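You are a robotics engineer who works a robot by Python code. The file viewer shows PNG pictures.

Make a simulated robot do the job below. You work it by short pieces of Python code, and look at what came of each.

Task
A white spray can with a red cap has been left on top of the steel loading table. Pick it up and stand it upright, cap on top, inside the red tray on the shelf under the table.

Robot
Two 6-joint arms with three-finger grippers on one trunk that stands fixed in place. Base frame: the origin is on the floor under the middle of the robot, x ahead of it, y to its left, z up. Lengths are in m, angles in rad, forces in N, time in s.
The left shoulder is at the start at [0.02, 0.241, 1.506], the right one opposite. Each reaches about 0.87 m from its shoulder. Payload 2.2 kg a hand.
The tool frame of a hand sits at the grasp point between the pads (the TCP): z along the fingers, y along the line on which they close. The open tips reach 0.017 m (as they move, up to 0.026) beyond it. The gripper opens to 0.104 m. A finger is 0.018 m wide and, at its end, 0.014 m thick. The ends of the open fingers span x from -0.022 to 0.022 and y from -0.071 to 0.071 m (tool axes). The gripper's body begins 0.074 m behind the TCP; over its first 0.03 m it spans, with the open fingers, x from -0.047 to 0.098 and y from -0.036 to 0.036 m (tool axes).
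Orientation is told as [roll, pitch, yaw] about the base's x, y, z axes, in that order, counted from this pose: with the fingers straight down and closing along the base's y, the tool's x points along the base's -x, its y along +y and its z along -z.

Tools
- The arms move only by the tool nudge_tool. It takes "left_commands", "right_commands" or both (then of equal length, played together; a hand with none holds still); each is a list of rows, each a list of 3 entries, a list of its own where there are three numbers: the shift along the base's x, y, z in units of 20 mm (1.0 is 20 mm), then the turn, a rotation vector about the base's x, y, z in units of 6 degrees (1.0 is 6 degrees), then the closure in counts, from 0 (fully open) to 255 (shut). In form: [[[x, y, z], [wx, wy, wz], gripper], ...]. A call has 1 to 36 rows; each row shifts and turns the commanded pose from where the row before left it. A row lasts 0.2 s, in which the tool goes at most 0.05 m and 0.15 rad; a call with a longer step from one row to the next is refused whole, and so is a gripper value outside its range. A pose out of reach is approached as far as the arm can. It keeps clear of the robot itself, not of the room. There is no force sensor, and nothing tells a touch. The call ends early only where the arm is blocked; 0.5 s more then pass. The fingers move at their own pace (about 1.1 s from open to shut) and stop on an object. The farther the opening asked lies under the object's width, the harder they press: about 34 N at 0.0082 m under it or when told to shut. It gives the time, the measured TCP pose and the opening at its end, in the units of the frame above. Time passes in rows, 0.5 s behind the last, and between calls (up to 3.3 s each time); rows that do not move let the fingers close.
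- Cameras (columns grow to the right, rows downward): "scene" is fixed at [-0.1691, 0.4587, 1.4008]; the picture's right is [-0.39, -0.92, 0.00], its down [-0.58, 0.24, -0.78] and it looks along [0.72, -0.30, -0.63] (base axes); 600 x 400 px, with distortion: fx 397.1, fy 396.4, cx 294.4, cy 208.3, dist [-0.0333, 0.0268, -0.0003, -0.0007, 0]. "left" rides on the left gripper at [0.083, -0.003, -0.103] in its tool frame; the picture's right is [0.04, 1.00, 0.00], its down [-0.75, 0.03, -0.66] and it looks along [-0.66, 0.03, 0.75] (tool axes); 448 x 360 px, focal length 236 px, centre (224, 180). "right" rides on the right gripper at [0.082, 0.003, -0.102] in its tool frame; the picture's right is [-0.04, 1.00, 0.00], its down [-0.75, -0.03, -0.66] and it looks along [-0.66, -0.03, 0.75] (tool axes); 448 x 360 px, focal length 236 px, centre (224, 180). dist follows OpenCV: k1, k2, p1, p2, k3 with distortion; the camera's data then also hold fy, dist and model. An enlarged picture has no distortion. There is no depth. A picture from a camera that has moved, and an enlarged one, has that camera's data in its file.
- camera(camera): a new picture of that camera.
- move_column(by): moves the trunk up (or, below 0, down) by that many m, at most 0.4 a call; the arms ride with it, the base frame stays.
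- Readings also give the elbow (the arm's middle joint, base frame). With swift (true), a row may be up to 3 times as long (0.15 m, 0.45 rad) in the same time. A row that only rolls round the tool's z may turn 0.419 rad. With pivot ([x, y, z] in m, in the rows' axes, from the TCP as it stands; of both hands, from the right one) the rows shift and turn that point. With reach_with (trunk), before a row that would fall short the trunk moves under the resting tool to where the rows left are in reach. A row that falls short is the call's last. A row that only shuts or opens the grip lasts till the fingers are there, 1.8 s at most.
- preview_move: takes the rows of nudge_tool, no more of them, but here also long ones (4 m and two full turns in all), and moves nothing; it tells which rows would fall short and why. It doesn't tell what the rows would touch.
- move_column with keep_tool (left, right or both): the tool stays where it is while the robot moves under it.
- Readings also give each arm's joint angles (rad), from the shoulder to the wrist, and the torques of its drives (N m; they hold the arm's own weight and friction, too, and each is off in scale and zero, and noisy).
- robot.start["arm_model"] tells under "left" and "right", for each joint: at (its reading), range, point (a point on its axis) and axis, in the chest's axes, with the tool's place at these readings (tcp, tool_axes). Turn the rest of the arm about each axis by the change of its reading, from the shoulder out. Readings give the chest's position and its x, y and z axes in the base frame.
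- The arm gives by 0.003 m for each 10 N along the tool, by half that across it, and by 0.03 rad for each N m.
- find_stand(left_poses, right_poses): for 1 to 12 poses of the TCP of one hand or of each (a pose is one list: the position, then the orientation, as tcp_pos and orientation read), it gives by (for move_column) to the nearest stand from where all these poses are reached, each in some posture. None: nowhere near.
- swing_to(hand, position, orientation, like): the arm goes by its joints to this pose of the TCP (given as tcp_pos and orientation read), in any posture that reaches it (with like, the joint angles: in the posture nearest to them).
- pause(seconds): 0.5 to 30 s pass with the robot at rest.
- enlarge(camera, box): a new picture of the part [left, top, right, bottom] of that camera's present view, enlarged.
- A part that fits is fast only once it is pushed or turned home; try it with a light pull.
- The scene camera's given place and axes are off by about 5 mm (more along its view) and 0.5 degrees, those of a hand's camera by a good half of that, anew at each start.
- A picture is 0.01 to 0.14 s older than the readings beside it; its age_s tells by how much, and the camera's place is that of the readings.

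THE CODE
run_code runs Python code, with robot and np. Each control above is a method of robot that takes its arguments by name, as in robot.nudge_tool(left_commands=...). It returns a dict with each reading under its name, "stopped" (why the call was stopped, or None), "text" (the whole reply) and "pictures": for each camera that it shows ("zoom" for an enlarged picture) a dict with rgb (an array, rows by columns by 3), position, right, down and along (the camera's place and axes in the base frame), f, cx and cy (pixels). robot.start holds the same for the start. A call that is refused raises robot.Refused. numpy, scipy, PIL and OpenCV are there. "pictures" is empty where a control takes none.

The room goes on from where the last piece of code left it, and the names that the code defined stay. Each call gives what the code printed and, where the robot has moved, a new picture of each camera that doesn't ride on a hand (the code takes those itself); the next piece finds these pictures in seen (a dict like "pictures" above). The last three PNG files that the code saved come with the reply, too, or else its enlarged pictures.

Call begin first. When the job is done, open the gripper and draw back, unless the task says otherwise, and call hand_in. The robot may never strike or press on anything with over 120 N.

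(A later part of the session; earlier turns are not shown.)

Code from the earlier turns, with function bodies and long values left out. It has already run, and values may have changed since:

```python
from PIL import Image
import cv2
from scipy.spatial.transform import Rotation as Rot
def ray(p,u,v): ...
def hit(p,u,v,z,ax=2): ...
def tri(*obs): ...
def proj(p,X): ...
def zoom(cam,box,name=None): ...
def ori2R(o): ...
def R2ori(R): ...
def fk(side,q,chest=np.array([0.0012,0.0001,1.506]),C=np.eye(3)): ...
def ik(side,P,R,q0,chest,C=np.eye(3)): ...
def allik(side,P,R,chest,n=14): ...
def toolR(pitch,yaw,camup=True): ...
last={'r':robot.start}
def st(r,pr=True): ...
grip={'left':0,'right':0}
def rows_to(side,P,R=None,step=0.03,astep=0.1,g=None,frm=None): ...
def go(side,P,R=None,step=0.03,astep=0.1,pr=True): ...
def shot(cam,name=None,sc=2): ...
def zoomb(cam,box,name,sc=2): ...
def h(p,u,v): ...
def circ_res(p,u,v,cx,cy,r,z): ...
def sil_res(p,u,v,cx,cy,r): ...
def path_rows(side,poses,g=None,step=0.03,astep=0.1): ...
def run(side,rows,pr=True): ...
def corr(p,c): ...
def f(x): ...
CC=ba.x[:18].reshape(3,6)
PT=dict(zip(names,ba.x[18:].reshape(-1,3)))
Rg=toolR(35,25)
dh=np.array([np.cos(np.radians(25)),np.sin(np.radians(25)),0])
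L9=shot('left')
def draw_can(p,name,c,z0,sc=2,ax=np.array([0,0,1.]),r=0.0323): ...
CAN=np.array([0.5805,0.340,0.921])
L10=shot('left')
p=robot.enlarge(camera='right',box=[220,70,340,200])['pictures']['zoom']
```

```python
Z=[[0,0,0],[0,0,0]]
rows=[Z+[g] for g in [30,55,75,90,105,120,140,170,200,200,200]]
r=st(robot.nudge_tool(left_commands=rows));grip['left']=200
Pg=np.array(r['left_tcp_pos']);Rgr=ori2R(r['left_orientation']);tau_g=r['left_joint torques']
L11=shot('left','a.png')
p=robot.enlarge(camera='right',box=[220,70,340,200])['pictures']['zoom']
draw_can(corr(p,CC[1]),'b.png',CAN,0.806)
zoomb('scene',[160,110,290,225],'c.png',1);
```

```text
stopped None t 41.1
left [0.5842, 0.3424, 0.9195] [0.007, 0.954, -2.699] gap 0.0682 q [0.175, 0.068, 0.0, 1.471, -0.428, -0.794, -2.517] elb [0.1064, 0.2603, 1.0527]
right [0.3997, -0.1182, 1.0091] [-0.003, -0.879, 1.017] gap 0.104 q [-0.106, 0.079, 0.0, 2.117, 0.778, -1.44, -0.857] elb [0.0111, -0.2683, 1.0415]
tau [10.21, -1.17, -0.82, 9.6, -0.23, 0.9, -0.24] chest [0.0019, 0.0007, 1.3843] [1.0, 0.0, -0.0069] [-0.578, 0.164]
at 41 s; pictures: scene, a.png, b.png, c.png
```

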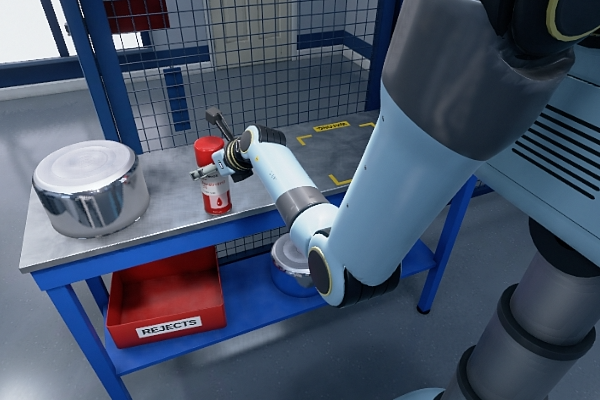

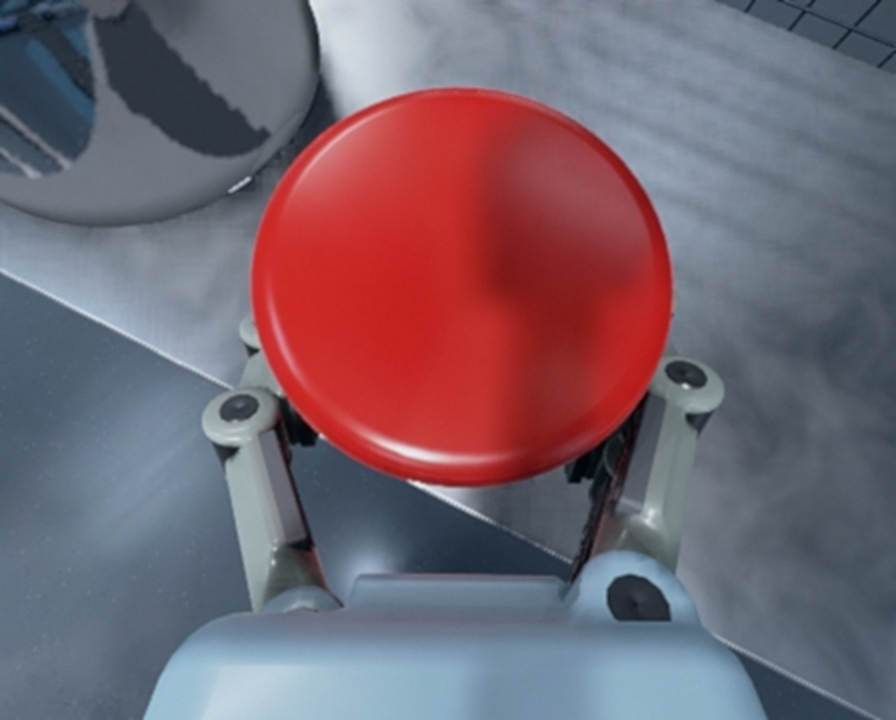

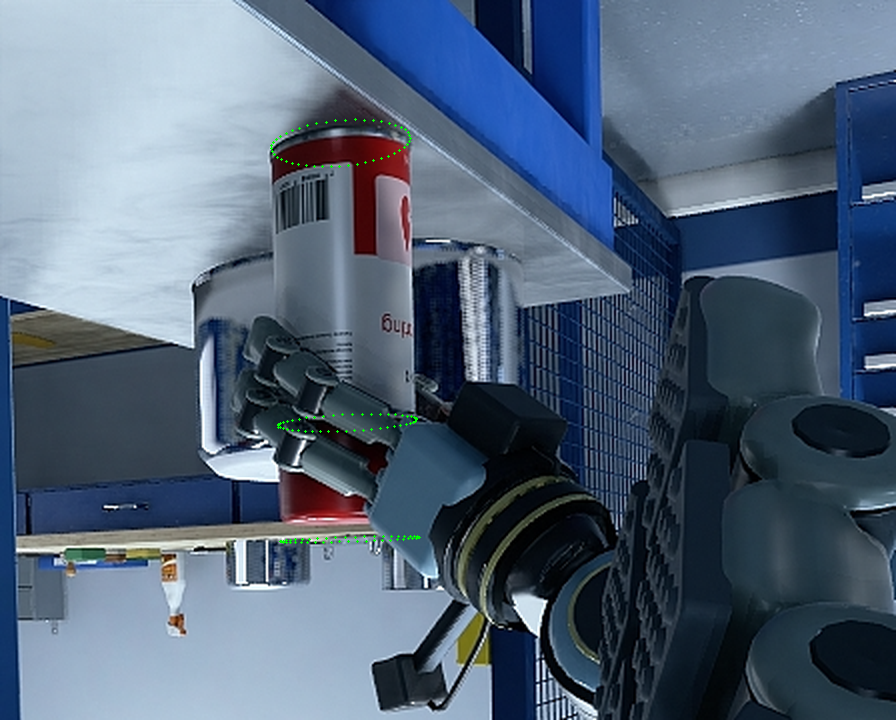

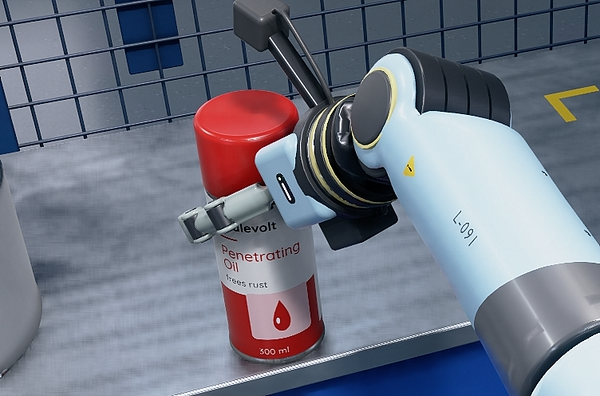

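```python
r=st(robot.nudge_tool(left_commands=[[[0,0,0.3],[0,0,0],200]]*5+[Z+[200]]*2))
L12=shot('left','a.png')
P=np.array(r['left_tcp_pos']);R=ori2R(r['left_orientation'])
cb_t=Rgr.T@(np.array([0.5805,0.340,0.806])-Pg);ax_t=Rgr.T@np.array([0,0,1.])
def can_now():
    r=last['r'];P=np.array(r['left_tcp_pos']);R=ori2R(r['left_orientation']);return P+R@cb_t,R@ax_t
c,a=can_now();print(c,a)
p=robot.enlarge(camera='right',box=[220,70,340,200])['pictures']['zoom']
draw_can(corr(p,CC[1]),'b.png',c,c[2],ax=a)
zoomb('scene',[160,110,290,225],'c.png',1);
```

```text
stopped None t 42.6
left [0.5855, 0.341, 0.9495] [0.006, 0.953, -2.698] gap 0.0682 q [0.178, 0.073, 0.0, 1.56, -0.387, -0.88, -2.567] elb [0.1118, 0.2692, 1.0532]
right [0.4, -0.1182, 1.009] [-0.003, -0.879, 1.017] gap 0.104 q [-0.106, 0.079, 0.0, 2.119, 0.778, -1.44, -0.857] elb [0.0111, -0.2683, 1.0415]
tau [13.43, 0.72, -0.96, 11.84, -0.75, 1.63, -0.27] chest [0.0023, 0.0008, 1.3843] [1.0, 0.0, -0.0073] [-0.578, 0.164]
[0.5817 0.3386 0.836 ] [ 0.0012 -0.0001  1.    ]
at 43 s; pictures: scene, a.png, b.png, c.png
```

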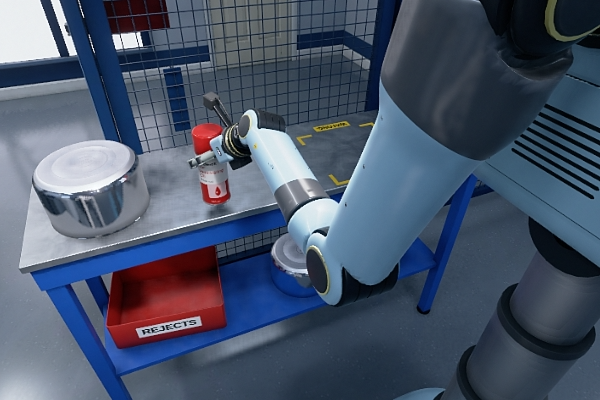

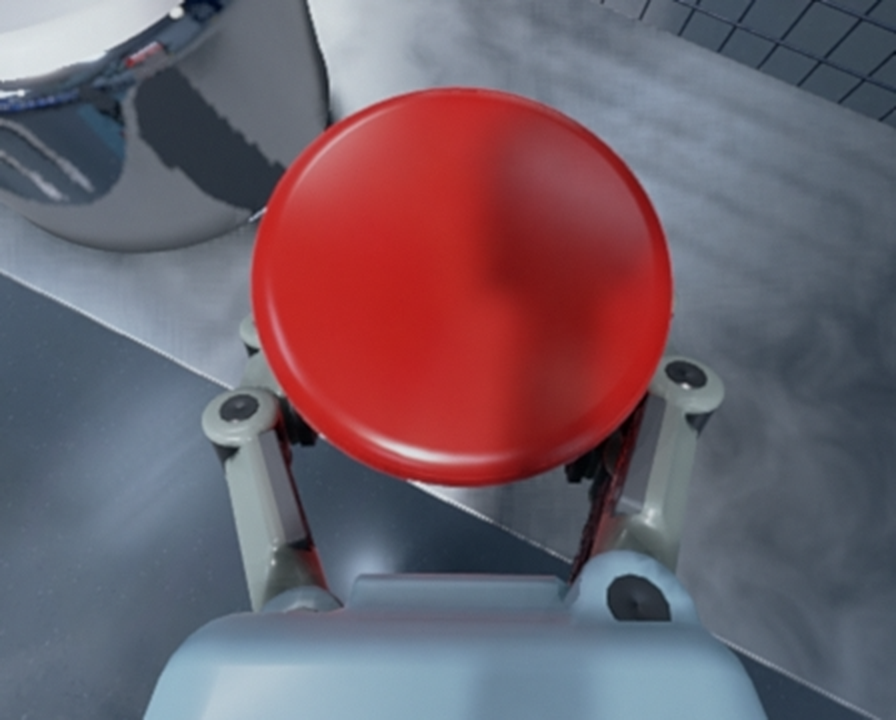

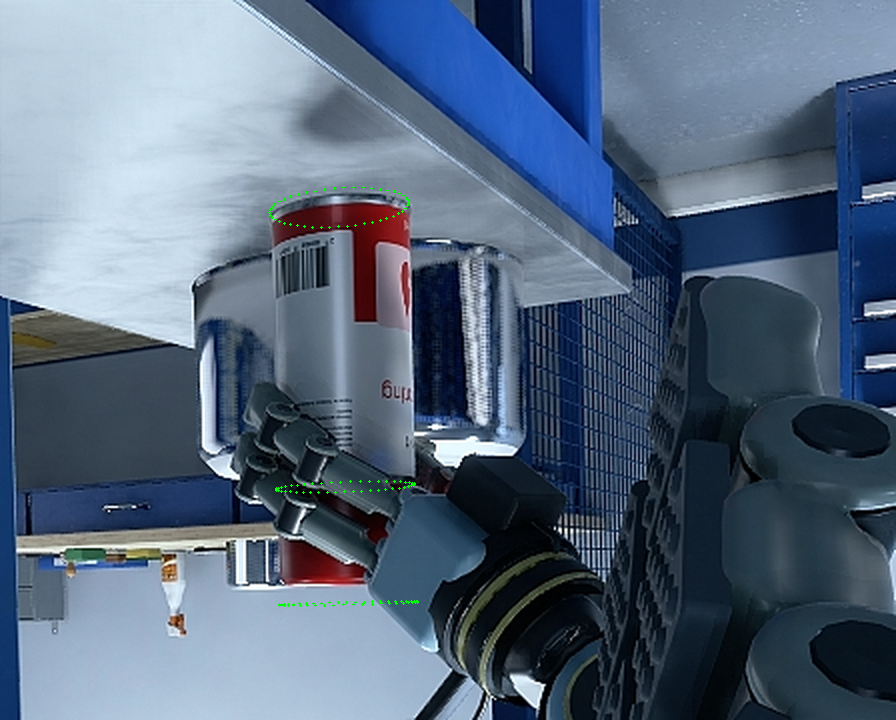

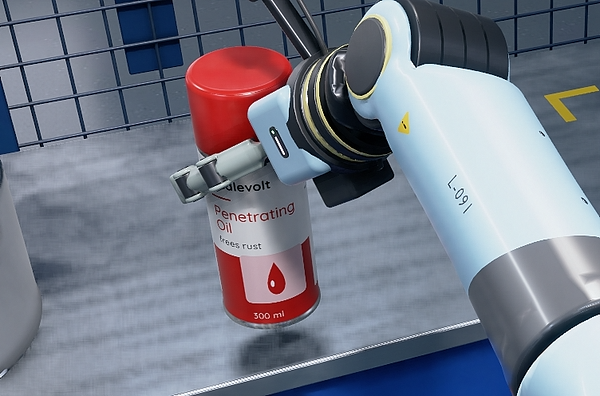

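```python
go('left',[0.43,0.36,0.96],toolR(35,25),step=0.015)
st(robot.move_column(by=-0.2),False)
r=st(robot.move_column(by=-0.19))
L13=shot('left','a.png');R6=shot('right','b.png')
```

```text
stopped None t 45.2
left [0.4293, 0.3592, 0.9611] [0.001, 0.961, -2.707] gap 0.0682 q [-0.283, 0.206, 0.0, 2.058, -0.339, -0.944, -2.478] elb [-0.0442, 0.3079, 1.0524]
right [0.3996, -0.1181, 1.0092] [-0.003, -0.879, 1.017] gap 0.104 q [-0.106, 0.079, 0.0, 2.117, 0.778, -1.44, -0.857] elb [0.0111, -0.2683, 1.0415]
tau [5.99, 2.16, -0.77, 11.71, -1.06, 1.48, -0.26] chest [0.0017, 0.001, 1.3843] [1.0, 0.0, -0.0068] [-0.578, 0.164]
stopped None t 51.0
left [0.4292, 0.3606, 0.5707] [0.001, 0.961, -2.706] gap 0.0682 q [-0.239, 0.248, 0.0, 2.175, -0.375, -0.915, -2.391] elb [-0.0445, 0.325, 0.684]
right [0.4002, -0.1176, 0.6199] [0.001, -0.875, 1.013] gap 0.104 q [-0.058, 0.096, 0.0, 2.267, 0.782, -1.415, -0.852] elb [0.0106, -0.2731, 0.6582]
tau [1.99, 1.52, -0.68, 11.47, -1.12, 1.54, -0.23] chest [0.0589, 0.0003, 0.9986] [0.975, 0.0, -0.222] [-0.188, 0.554]
at 51 s; pictures: scene, a.png, b.png
```

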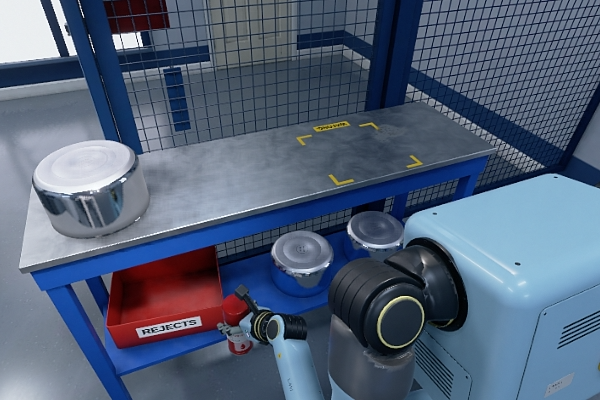

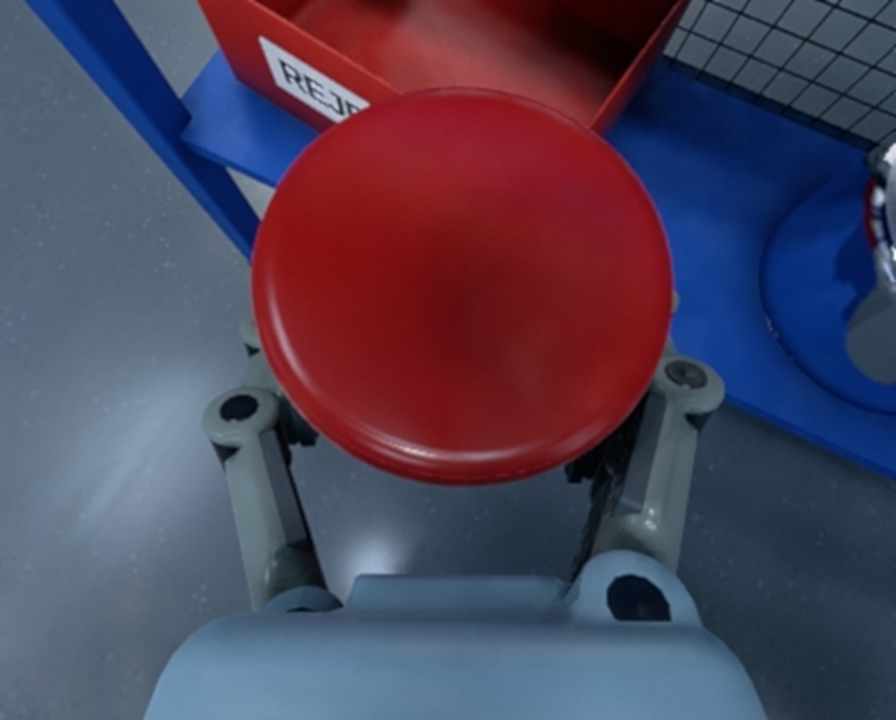

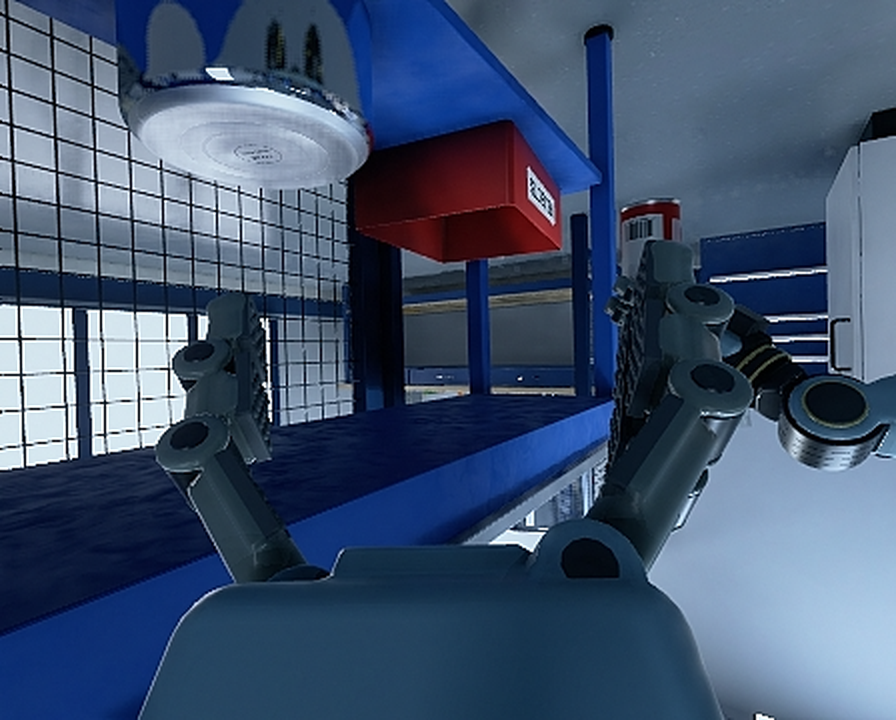

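```python
def boxpts(lo,hi,n=5): return np.array(np.meshgrid(*[np.linspace(l,u,n) for l,u in zip(lo,hi)])).reshape(3,-1).T
e1=np.cross(ax_t,[0,1,0]);e1/=np.linalg.norm(e1);e2=np.cross(ax_t,e1)
canp=np.array([cb_t+ax_t*hh+0.033*(np.cos(t)*e1+np.sin(t)*e2) for hh in np.linspace(0,0.18,19) for t in np.linspace(0,6.28,24)])
handp=np.r_[boxpts([.065,-.02,-.13],[.112,.02,-.085]),boxpts([-.055,-.04,-.15],[.04,.04,-.074],9),boxpts([-.022,-.071,-.074],[.022,.071,.026]),boxpts([-.055,-.055,-.21],[.055,.055,-.15])]
corners=[PT[k][:2] for k in ['rimFR','rimFL','rimBL','rimBR']]
def d_tray(X):
    ds=[]
    for i in range(4):
        a,b=corners[i],corners[(i+1)%4];t=np.clip((X[:,:2]-a)@(b-a)/((b-a)@(b-a)),0,1)
        dh_=np.linalg.norm(X[:,:2]-a-t[:,None]*(b-a),axis=1);ds.append(np.hypot(dh_,np.maximum(X[:,2]-0.416,0)))
    return np.min(ds)
def d_tab(X): return np.min(np.hypot(np.maximum(0.54-X[:,0],0),np.maximum(np.maximum(0.718-X[:,2],X[:,2]-0.806),0)))
def check(poses,chest,C,q,n=4,hold=True):
    for (Pa,Ra),(Pb,Rb) in zip(poses[:-1],poses[1:]):
        for a in np.linspace(0,1,n+1)[1:]:
            P=np.array(Pa)*(1-a)+np.array(Pb)*a;R=Rot.from_rotvec(a*Rot.from_matrix(Rb@Ra.T).as_rotvec()).as_matrix()@Ra
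            q,e=ik('left',P,R,q,chest,C);pts=fk('left',q,chest,C)[2]
            fa=np.linspace(pts[3],pts[5],12);ua=np.linspace(pts[1],pts[3],10)
            cp=canp@R.T+P;hp=handp@R.T+P
            print(P.round(3),'can tray %.3f tab %.3f | hand tray %.3f tab %.3f | fore tray %.3f tab %.3f up %.3f'%(d_tray(cp),d_tab(cp),d_tray(hp),d_tab(hp),d_tray(fa)-.065,d_tab(fa)-.07,d_tab(ua)-.08),q.round(2),'e %.3f'%e)
    return q
def Cp(sn): return Rot.from_euler('y',np.arcsin(sn)).as_matrix()
W=[([0.52,0.41,0.565],toolR(10,25)),([0.66,0.475,0.56],toolR(10,25)),([0.73,0.508,0.52],toolR(22,25)),([0.765,0.525,0.47],toolR(35,25)),([0.765,0.525,0.419],toolR(35,25))]
q=np.array(last['r']['left_joint angles'])
q=check([([0.43,0.36,0.57],toolR(35,25)),W[0]],np.array(last['r']['chest position']),Cp(.222),q)
print()
check([W[0]]+W,np.array([0.108,0,0.845]),Cp(.41),q,3);
```

```text
[0.452 0.372 0.569] can tray 0.119 tab 0.104 | hand tray 0.172 tab 0.098 | fore tray 0.350 tab 0.190 up 0.419 [-0.21  0.25  0.    2.08 -0.49 -0.78 -2.3 ] e 0.000
[0.475 0.385 0.567] can tray 0.093 tab 0.094 | hand tray 0.153 tab 0.090 | fore tray 0.325 tab 0.182 up 0.417 [-0.16  0.25  0.    1.98 -0.65 -0.66 -2.16] e 0.000
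[0.498 0.397 0.566] can tray 0.071 tab 0.087 | hand tray 0.138 tab 0.082 | fore tray 0.298 tab 0.175 up 0.414 [-0.11  0.25  0.    1.86 -0.86 -0.55 -1.96] e 0.000
[0.52  0.41  0.565] can tray 0.056 tab 0.083 | hand tray 0.128 tab 0.075 | fore tray 0.269 tab 0.169 up 0.408 [-0.05  0.25  0.    1.73 -1.16 -0.48 -1.67] e 0.000

[0.52  0.41  0.565] can tray 0.056 tab 0.083 | hand tray 0.128 tab 0.075 | fore tray 0.269 tab 0.169 up 0.335 [-0.01  0.56  0.    2.31 -0.64 -0.9  -2.  ] e 0.000
[0.52  0.41  0.565] can tray 0.056 tab 0.083 | hand tray 0.128 tab 0.075 | fore tray 0.269 tab 0.169 up 0.335 [-0.01  0.56  0.    2.31 -0.64 -0.9  -2.  ] e 0.000
[0.52  0.41  0.565] can tray 0.056 tab 0.083 | hand tray 0.128 tab 0.075 | fore tray 0.269 tab 0.169 up 0.335 [-0.01  0.56  0.    2.31 -0.64 -0.9  -2.  ] e 0.000
[0.567 0.432 0.563] can tray 0.036 tab 0.082 | hand tray 0.122 tab 0.038 | fore tray 0.228 tab 0.131 up 0.335 [ 0.14  0.58  0.    2.18 -0.55 -0.86 -2.05] e 0.000
[0.613 0.453 0.562] can tray 0.028 tab 0.084 | hand tray 0.116 tab 0.026 | fore tray 0.192 tab 0.097 up 0.335 [ 0.28  0.57  0.    2.03 -0.47 -0.8  -2.11] e 0.000
[0.66  0.475 0.56 ] can tray 0.053 tab 0.086 | hand tray 0.103 tab 0.025 | fore tray 0.161 tab 0.070 up 0.318 [ 0.43  0.54  0.    1.86 -0.41 -0.72 -2.19] e 0.000
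[0.683 0.486 0.547] can tray 0.062 tab 0.099 | hand tray 0.095 tab 0.031 | fore tray 0.148 tab 0.058 up 0.303 [ 0.51  0.53  0.    1.76 -0.3  -0.72 -2.3 ] e 0.000
[0.707 0.497 0.533] can tray 0.073 tab 0.113 | hand tray 0.088 tab 0.038 | fore tray 0.137 tab 0.050 up 0.285 [ 0.6   0.51  0.    1.64 -0.19 -0.73 -2.41] e 0.000
[0.73  0.508 0.52 ] can tray 0.085 tab 0.127 | hand tray 0.081 tab 0.045 | fore tray 0.128 tab 0.048 up 0.262 [ 0.7   0.49  0.    1.52 -0.1  -0.73 -2.52] e 0.000
[0.742 0.514 0.503] can tray 0.088 tab 0.145 | hand tray 0.073 tab 0.057 | fore tray 0.122 tab 0.051 up 0.245 [ 0.76  0.48  0.    1.42 -0.03 -0.76 -2.6 ] e 0.000
[0.753 0.519 0.487] can tray 0.093 tab 0.163 | hand tray 0.067 tab 0.069 | fore tray 0.116 tab 0.053 up 0.226 [ 0.83  0.46  0.    1.32  0.03 -0.78 -2.68] e 0.000
[0.765 0.525 0.47 ] can tray 0.099 tab 0.181 | hand tray 0.063 tab 0.082 | fore tray 0.111 tab 0.056 up 0.202 [ 0.9   0.45  0.    1.19  0.08 -0.79 -2.75] e 0.000
[0.765 0.525 0.453] can tray 0.099 tab 0.198 | hand tray 0.050 tab 0.099 | fore tray 0.094 tab 0.073 up 0.203 [ 0.9   0.43  0.    1.15  0.06 -0.74 -2.75] e 0.000
[0.765 0.525 0.436] can tray 0.099 tab 0.215 | hand tray 0.037 tab 0.116 | fore tray 0.077 tab 0.087 up 0.202 [ 0.9   0.42  0.    1.1   0.05 -0.69 -2.75] e 0.000
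[0.765 0.525 0.419] can tray 0.099 tab 0.232 | hand tray 0.024 tab 0.133 | fore tray 0.060 tab 0.099 up 0.201 [ 0.91  0.41  0.    1.04  0.04 -0.64 -2.74] e 0.000
at 51 s; pictures: none, as the robot has not moved
```

```python
go('left',*W[0],step=0.015,astep=0.06,pr=False)
go('right',[0.44,-0.10,0.63],pr=False)
r=st(robot.move_column(by=-0.15,keep_tool='left'))
L14=shot('left','a.png')
c,a=can_now();print(c,a)
R7=shot('right')
draw_can(corr(R7,CC[1]),'b.png',c,c[2],ax=a)
```

```text
stopped None t 57.4
left [0.5202, 0.4106, 0.5652] [-0.036, 1.401, -2.744] gap 0.0682 q [-0.005, 0.567, 0.0, 2.313, -0.649, -0.892, -1.995] elb [0.0295, 0.4269, 0.5634]
right [0.4412, -0.1002, 0.4788] [0.004, -0.874, 1.011] gap 0.104 q [0.141, -0.019, 0.0, 2.327, 0.696, -1.508, -0.871] elb [0.0562, -0.2339, 0.5027]
tau [3.31, 5.8, -1.09, 10.86, -1.81, 1.08, -0.16] chest [0.1083, -0.0, 0.8467] [0.9088, -0.0001, -0.4172] [-0.038, 0.704]
[0.561 0.43  0.461] [-0.3884 -0.1901  0.9017]
at 57 s; pictures: scene, a.png, b.png
```

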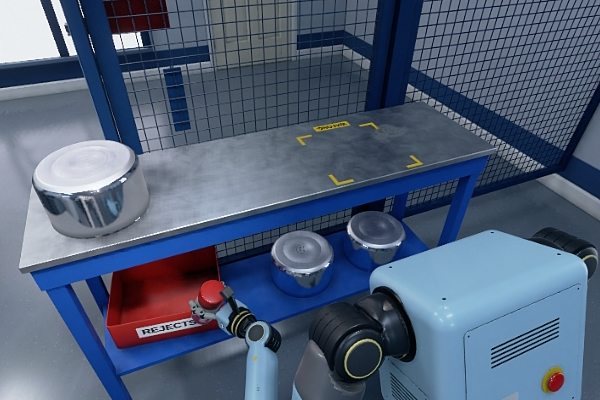

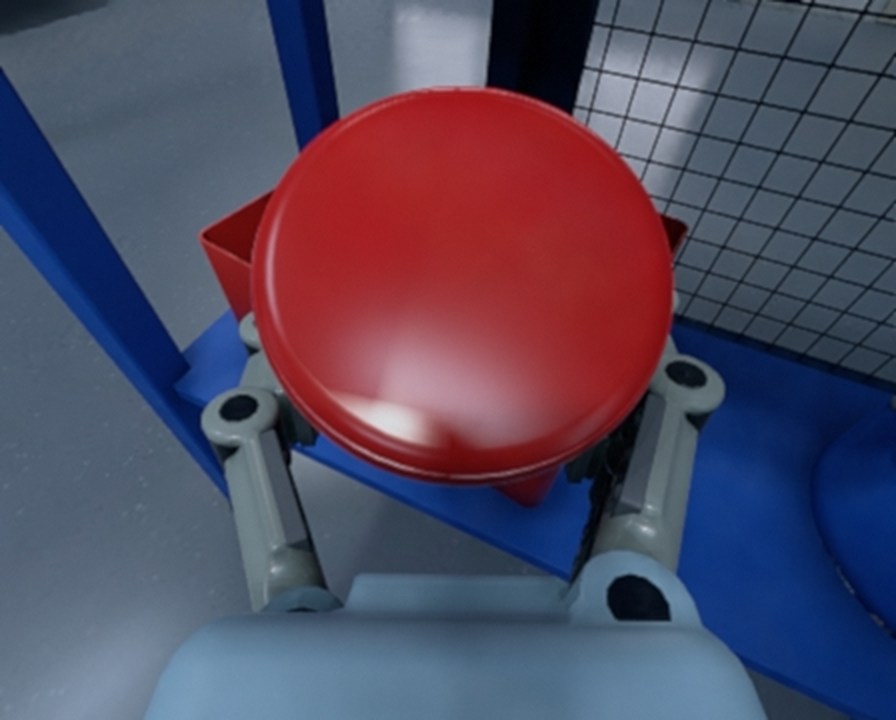

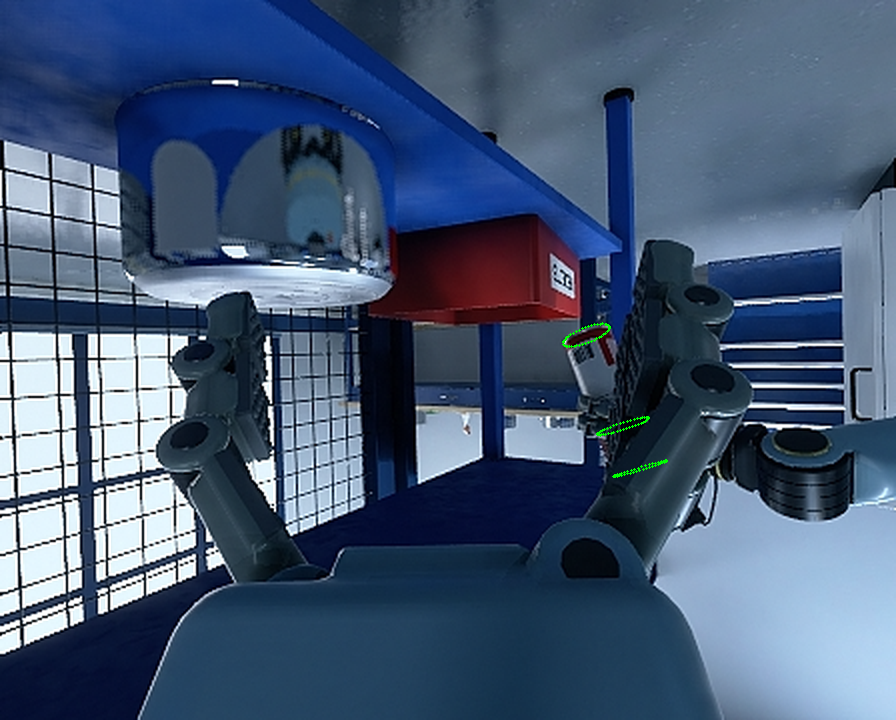

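```python
go('right',[0.44,-0.10,0.48],toolR(40,69,False),pr=False)
pv=robot.preview_move(left_commands=path_rows('left',W[1:],step=0.02))['text'];print(pv)
go('left',[0.59,0.442,0.56],toolR(10,25),step=0.012)
def side(name,box=[130,110,330,280]):
    p=robot.enlarge(camera='right',box=box)['pictures']['zoom']
    im=(255*(p['rgb']/255.)**0.7).astype(np.uint8)
    Image.fromarray(im).resize((im.shape[1]*2,im.shape[0]*2),Image.LANCZOS).save(name);return p
side('b.png');
```

```text
every row is in reach
stopped None t 60.1
left [0.5889, 0.4423, 0.5598] [0.001, 1.391, -2.702] gap 0.0682 q [0.215, 0.567, 0.0, 2.105, -0.513, -0.834, -2.08] elb [0.0957, 0.4257, 0.5509]
right [0.4406, -0.0999, 0.4812] [-0.011, -0.872, 1.21] gap 0.104 q [0.223, 0.065, 0.0, 2.264, 0.846, -1.593, -0.949] elb [0.0853, -0.2647, 0.4974]
tau [6.73, 7.1, -0.71, 10.9, -1.68, 1.11, -0.14] chest [0.1084, -0.0001, 0.8466] [0.9088, -0.0001, -0.4173] [-0.038, 0.704]
at 60 s; pictures: scene, b.png
```

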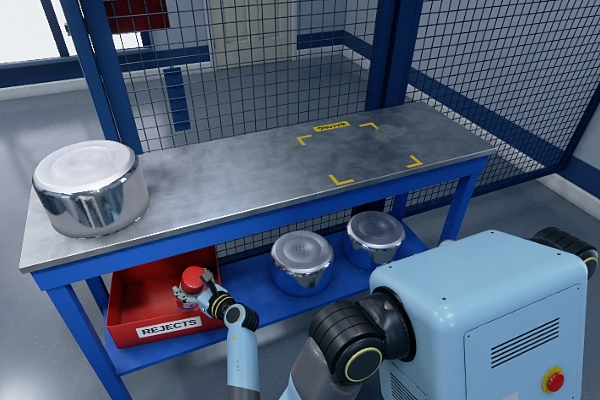

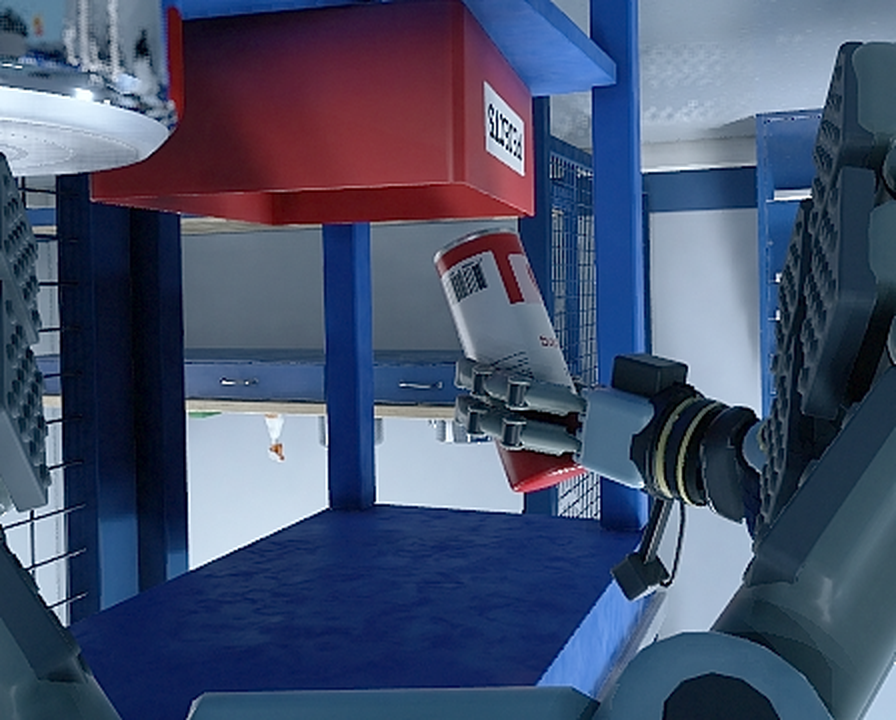

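```python
Rup=Rgr.copy()
W2=[([0.66,0.475,0.553],toolR(10,25)),([0.735,0.51,0.515],toolR(22,25)),([0.772,0.528,0.47],Rup)]
r=run('left',path_rows('left',W2,step=0.012,astep=0.04))
c,a=can_now();print(c,a)
p=side('b.png');shot('left','a.png');
```

```text
stopped None t 64.7
left [0.7746, 0.5268, 0.4694] [0.01, 0.958, -2.693] gap 0.0682 q [0.941, 0.438, 0.0, 1.147, 0.077, -0.771, -2.761] elb [0.3053, 0.3885, 0.5817]
right [0.4406, -0.0998, 0.4811] [-0.009, -0.872, 1.21] gap 0.104 q [0.223, 0.065, 0.0, 2.264, 0.846, -1.593, -0.949] elb [0.0853, -0.2647, 0.4974]
tau [17.16, 8.0, -0.82, 11.69, -0.44, 1.75, -0.17] chest [0.1085, -0.0, 0.8466] [0.9087, -0.0001, -0.4174] [-0.038, 0.704]
[0.7714 0.5244 0.3559] [-0.0044 -0.0002  1.    ]
at 65 s; pictures: scene, b.png, a.png
```

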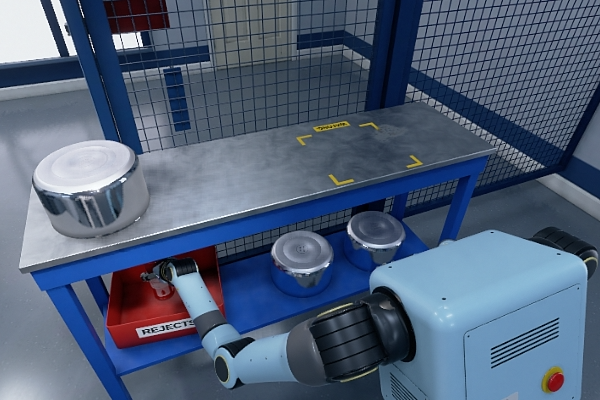

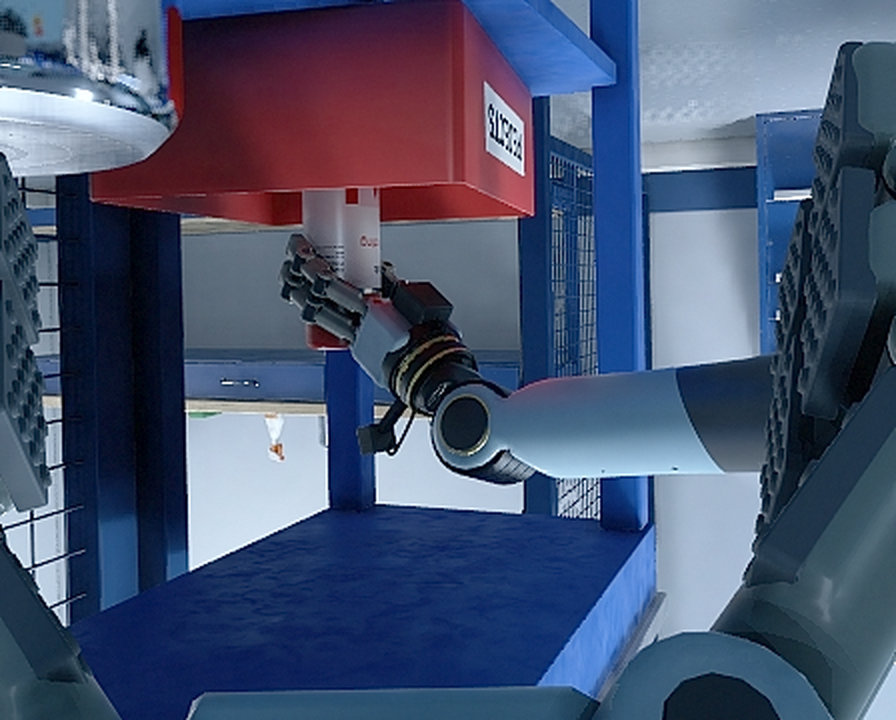

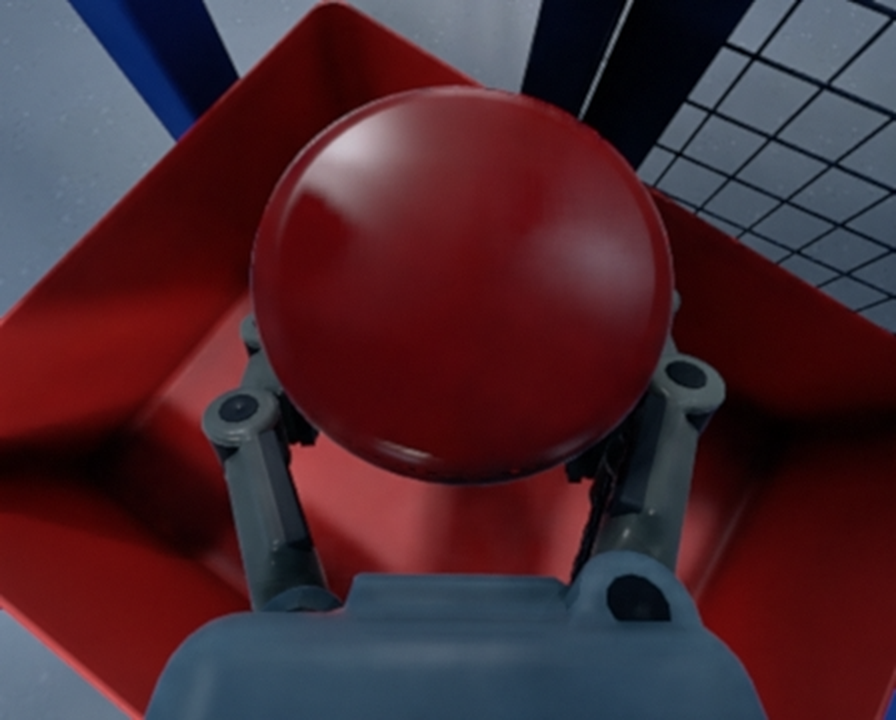

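```python
def rep(r):
    c,a=can_now();print('tcp',r['left_tcp_pos'],'bot z %.4f'%c[2],a.round(3),'tau',r['left_joint torques'],r['left_finger_gap'],r['stopped'])
r=st(robot.nudge_tool(left_commands=[[[0,0,-0.3],[0,0,0],200]]*6),False);rep(r)
base=[]
for i in range(12):
    r=st(robot.nudge_tool(left_commands=[[[0,0,-0.1],[0,0,0],200],Z+[200]]),False);rep(r)
    t=np.array(r['left_joint torques']);base.append(t)
    if i>=2 and (t[0]<np.mean([b[0] for b in base[:2]])-2.2 or t[5]<np.mean([b[5] for b in base[:2]])-0.55): print('contact');break
    if can_now()[0][2]<0.302: break
side('b.png',[170,130,270,230]);shot('left','a.png');zoomb('scene',[100,240,230,350],'c.png',1);
```

```text
tcp [0.7743, 0.5294, 0.4322] bot z 0.3187 [-0.006 -0.002  1.   ] tau [18.09, 7.22, -0.58, 11.61, -0.33, 1.7, -0.27] 0.0682 None
tcp [0.7724, 0.5297, 0.4302] bot z 0.3167 [-0.004 -0.     1.   ] tau [17.36, 7.41, -0.62, 11.46, -0.36, 1.94, -0.22] 0.0688 None
tcp [0.7735, 0.5285, 0.4295] bot z 0.3160 [-0.007 -0.003  1.   ] tau [17.03, 7.05, -0.93, 11.83, -0.5, 1.91, -0.17] 0.0688 None
tcp [0.7723, 0.528, 0.4282] bot z 0.3147 [-0.007 -0.003  1.   ] tau [17.54, 7.89, -1.14, 11.9, -0.28, 1.8, -0.26] 0.0688 None
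tcp [0.7723, 0.5288, 0.426] bot z 0.3125 [-0.004 -0.001  1.   ] tau [18.1, 7.51, -0.91, 11.93, -0.5, 1.88, -0.18] 0.0688 None
tcp [0.7728, 0.5267, 0.4224] bot z 0.3089 [-0.005 -0.001  1.   ] tau [17.96, 7.14, -0.8, 12.14, -0.5, 1.9, -0.14] 0.0688 None
tcp [0.7728, 0.5274, 0.4207] bot z 0.3072 [-0.006 -0.     1.   ] tau [17.38, 7.96, -0.64, 12.16, -0.33, 1.94, -0.17] 0.0688 None
tcp [0.7735, 0.529, 0.4193] bot z 0.3058 [-0.005 -0.001  1.   ] tau [17.57, 7.25, -0.61, 11.57, -0.47, 1.88, -0.2] 0.0688 None
tcp [0.774, 0.5278, 0.4177] bot z 0.3042 [-0.005 -0.001  1.   ] tau [18.43, 6.97, -0.68, 11.77, -0.41, 1.86, -0.19] 0.0688 None
tcp [0.7741, 0.5284, 0.4153] bot z 0.3018 [-0.005 -0.001  1.   ] tau [17.95, 6.77, -0.93, 11.38, -0.51, 1.94, -0.15] 0.0688 None
at 71 s; pictures: scene, b.png, a.png, c.png
```

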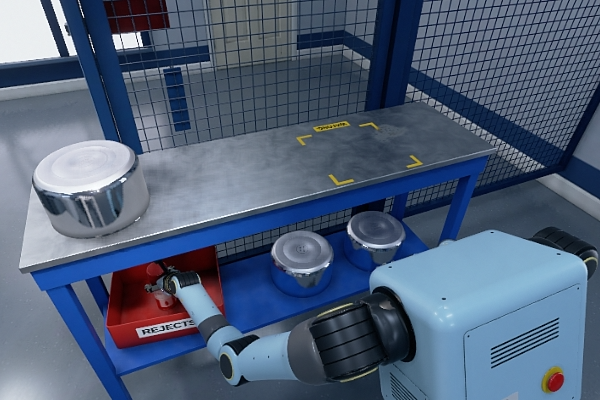

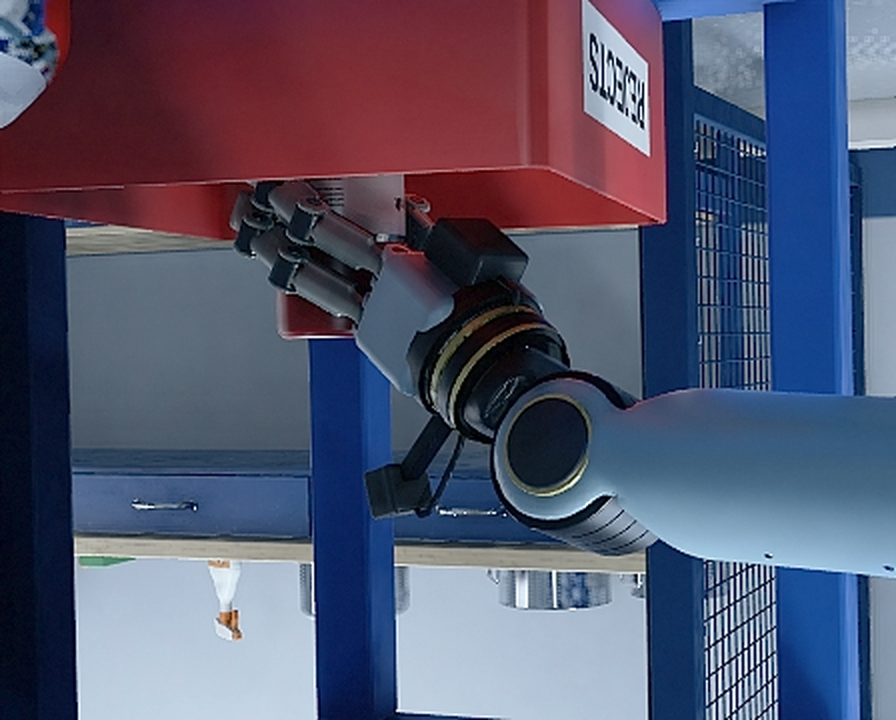

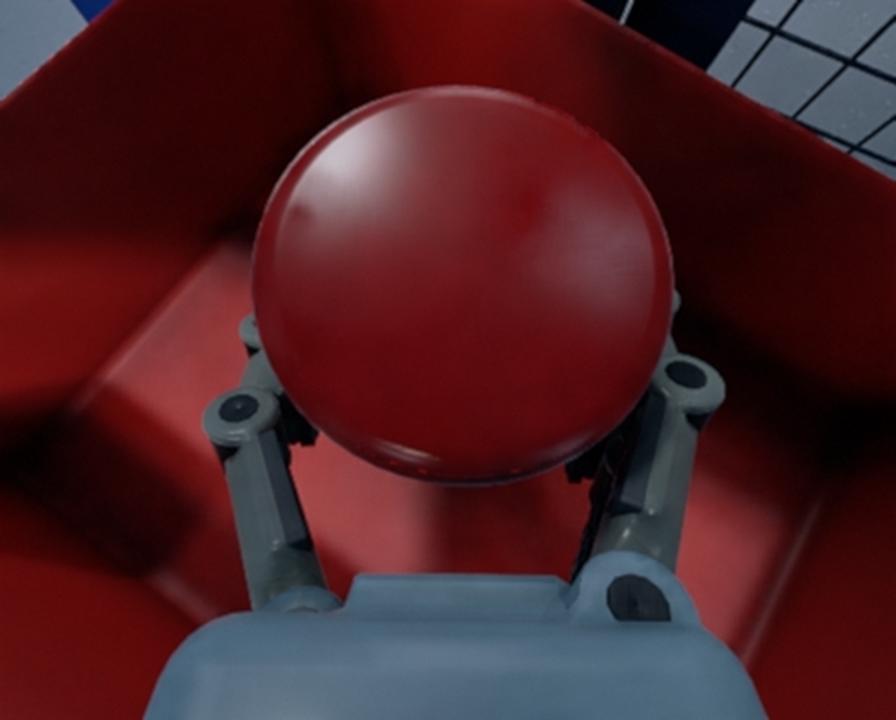

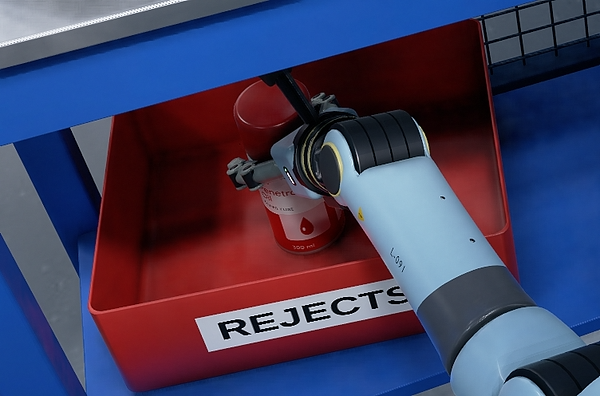

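```python
b0=np.mean(base[2:],0);print(b0)
for i in range(7):
    r=st(robot.nudge_tool(left_commands=[[[0,0,-0.075],[0,0,0],200],Z+[200]]),False);rep(r)
    t=np.array(r['left_joint torques'])
    if t[0]<b0[0]-2.0 or t[5]<b0[5]-0.45: print('contact');break
side('b.png',[170,130,270,230]);shot('left','a.png');zoomb('scene',[135,270,195,320],'c.png',1);
```

```text
[17.8471  7.3557 -0.8157 11.8357 -0.4286  1.8857 -0.1843]
tcp [0.7731, 0.529, 0.4147] bot z 0.3012 [-0.005 -0.001  1.   ] tau [16.88, 6.88, -0.96, 10.86, -0.23, 1.6, -0.24] 0.0688 None
tcp [0.7728, 0.5272, 0.4168] bot z 0.3033 [-0.007 -0.002  1.   ] tau [15.07, 5.83, -0.99, 9.59, -0.14, 0.98, -0.19] 0.0688 None
contact
at 72 s; pictures: scene, b.png, a.png, c.png
```

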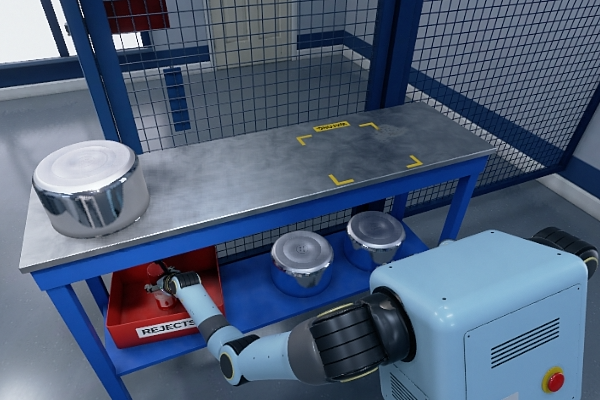

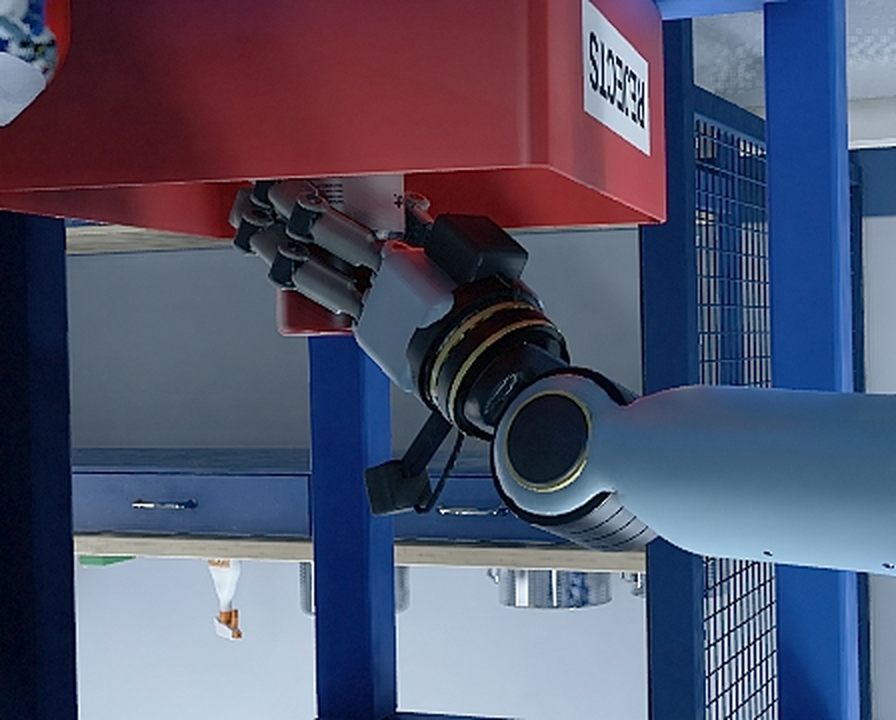

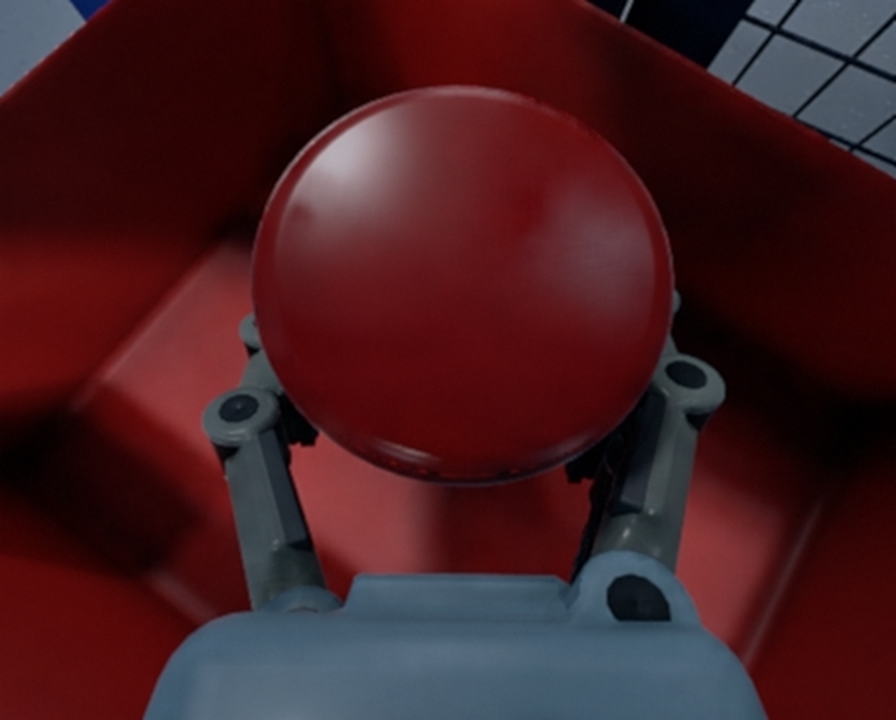

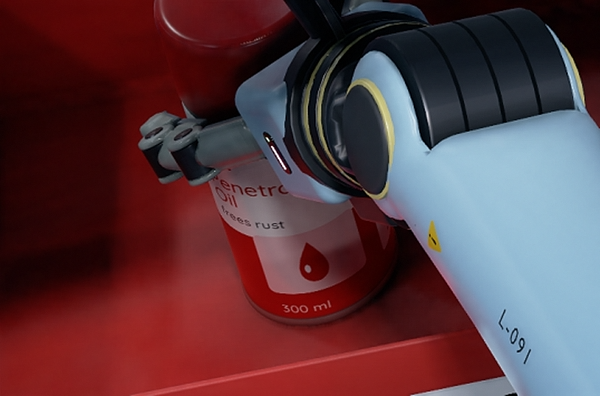

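```python
rows=[Z+[g] for g in [150,120,105,95,85,75,60,45,30,15,0,0,0]]
r=st(robot.nudge_tool(left_commands=rows));grip['left']=0
side('b.png',[170,130,270,230]);shot('left','a.png');zoomb('scene',[100,240,230,350],'c.png',1);
```

```text
stopped None t 76.4
left [0.7739, 0.5274, 0.413] [0.006, 0.953, -2.696] gap 0.104 q [0.956, 0.4, 0.0, 0.958, 0.037, -0.602, -2.758] elb [0.3105, 0.3746, 0.5819]
right [0.4405, -0.1, 0.4812] [-0.009, -0.871, 1.213] gap 0.104 q [0.223, 0.066, 0.0, 2.264, 0.846, -1.593, -0.949] elb [0.0853, -0.2647, 0.4974]
tau [16.06, 6.25, -0.69, 10.28, -0.19, 1.3, -0.12] chest [0.1083, -0.0001, 0.8467] [0.9088, 0.0, -0.4172] [-0.038, 0.704]
at 76 s; pictures: scene, b.png, a.png, c.png
```

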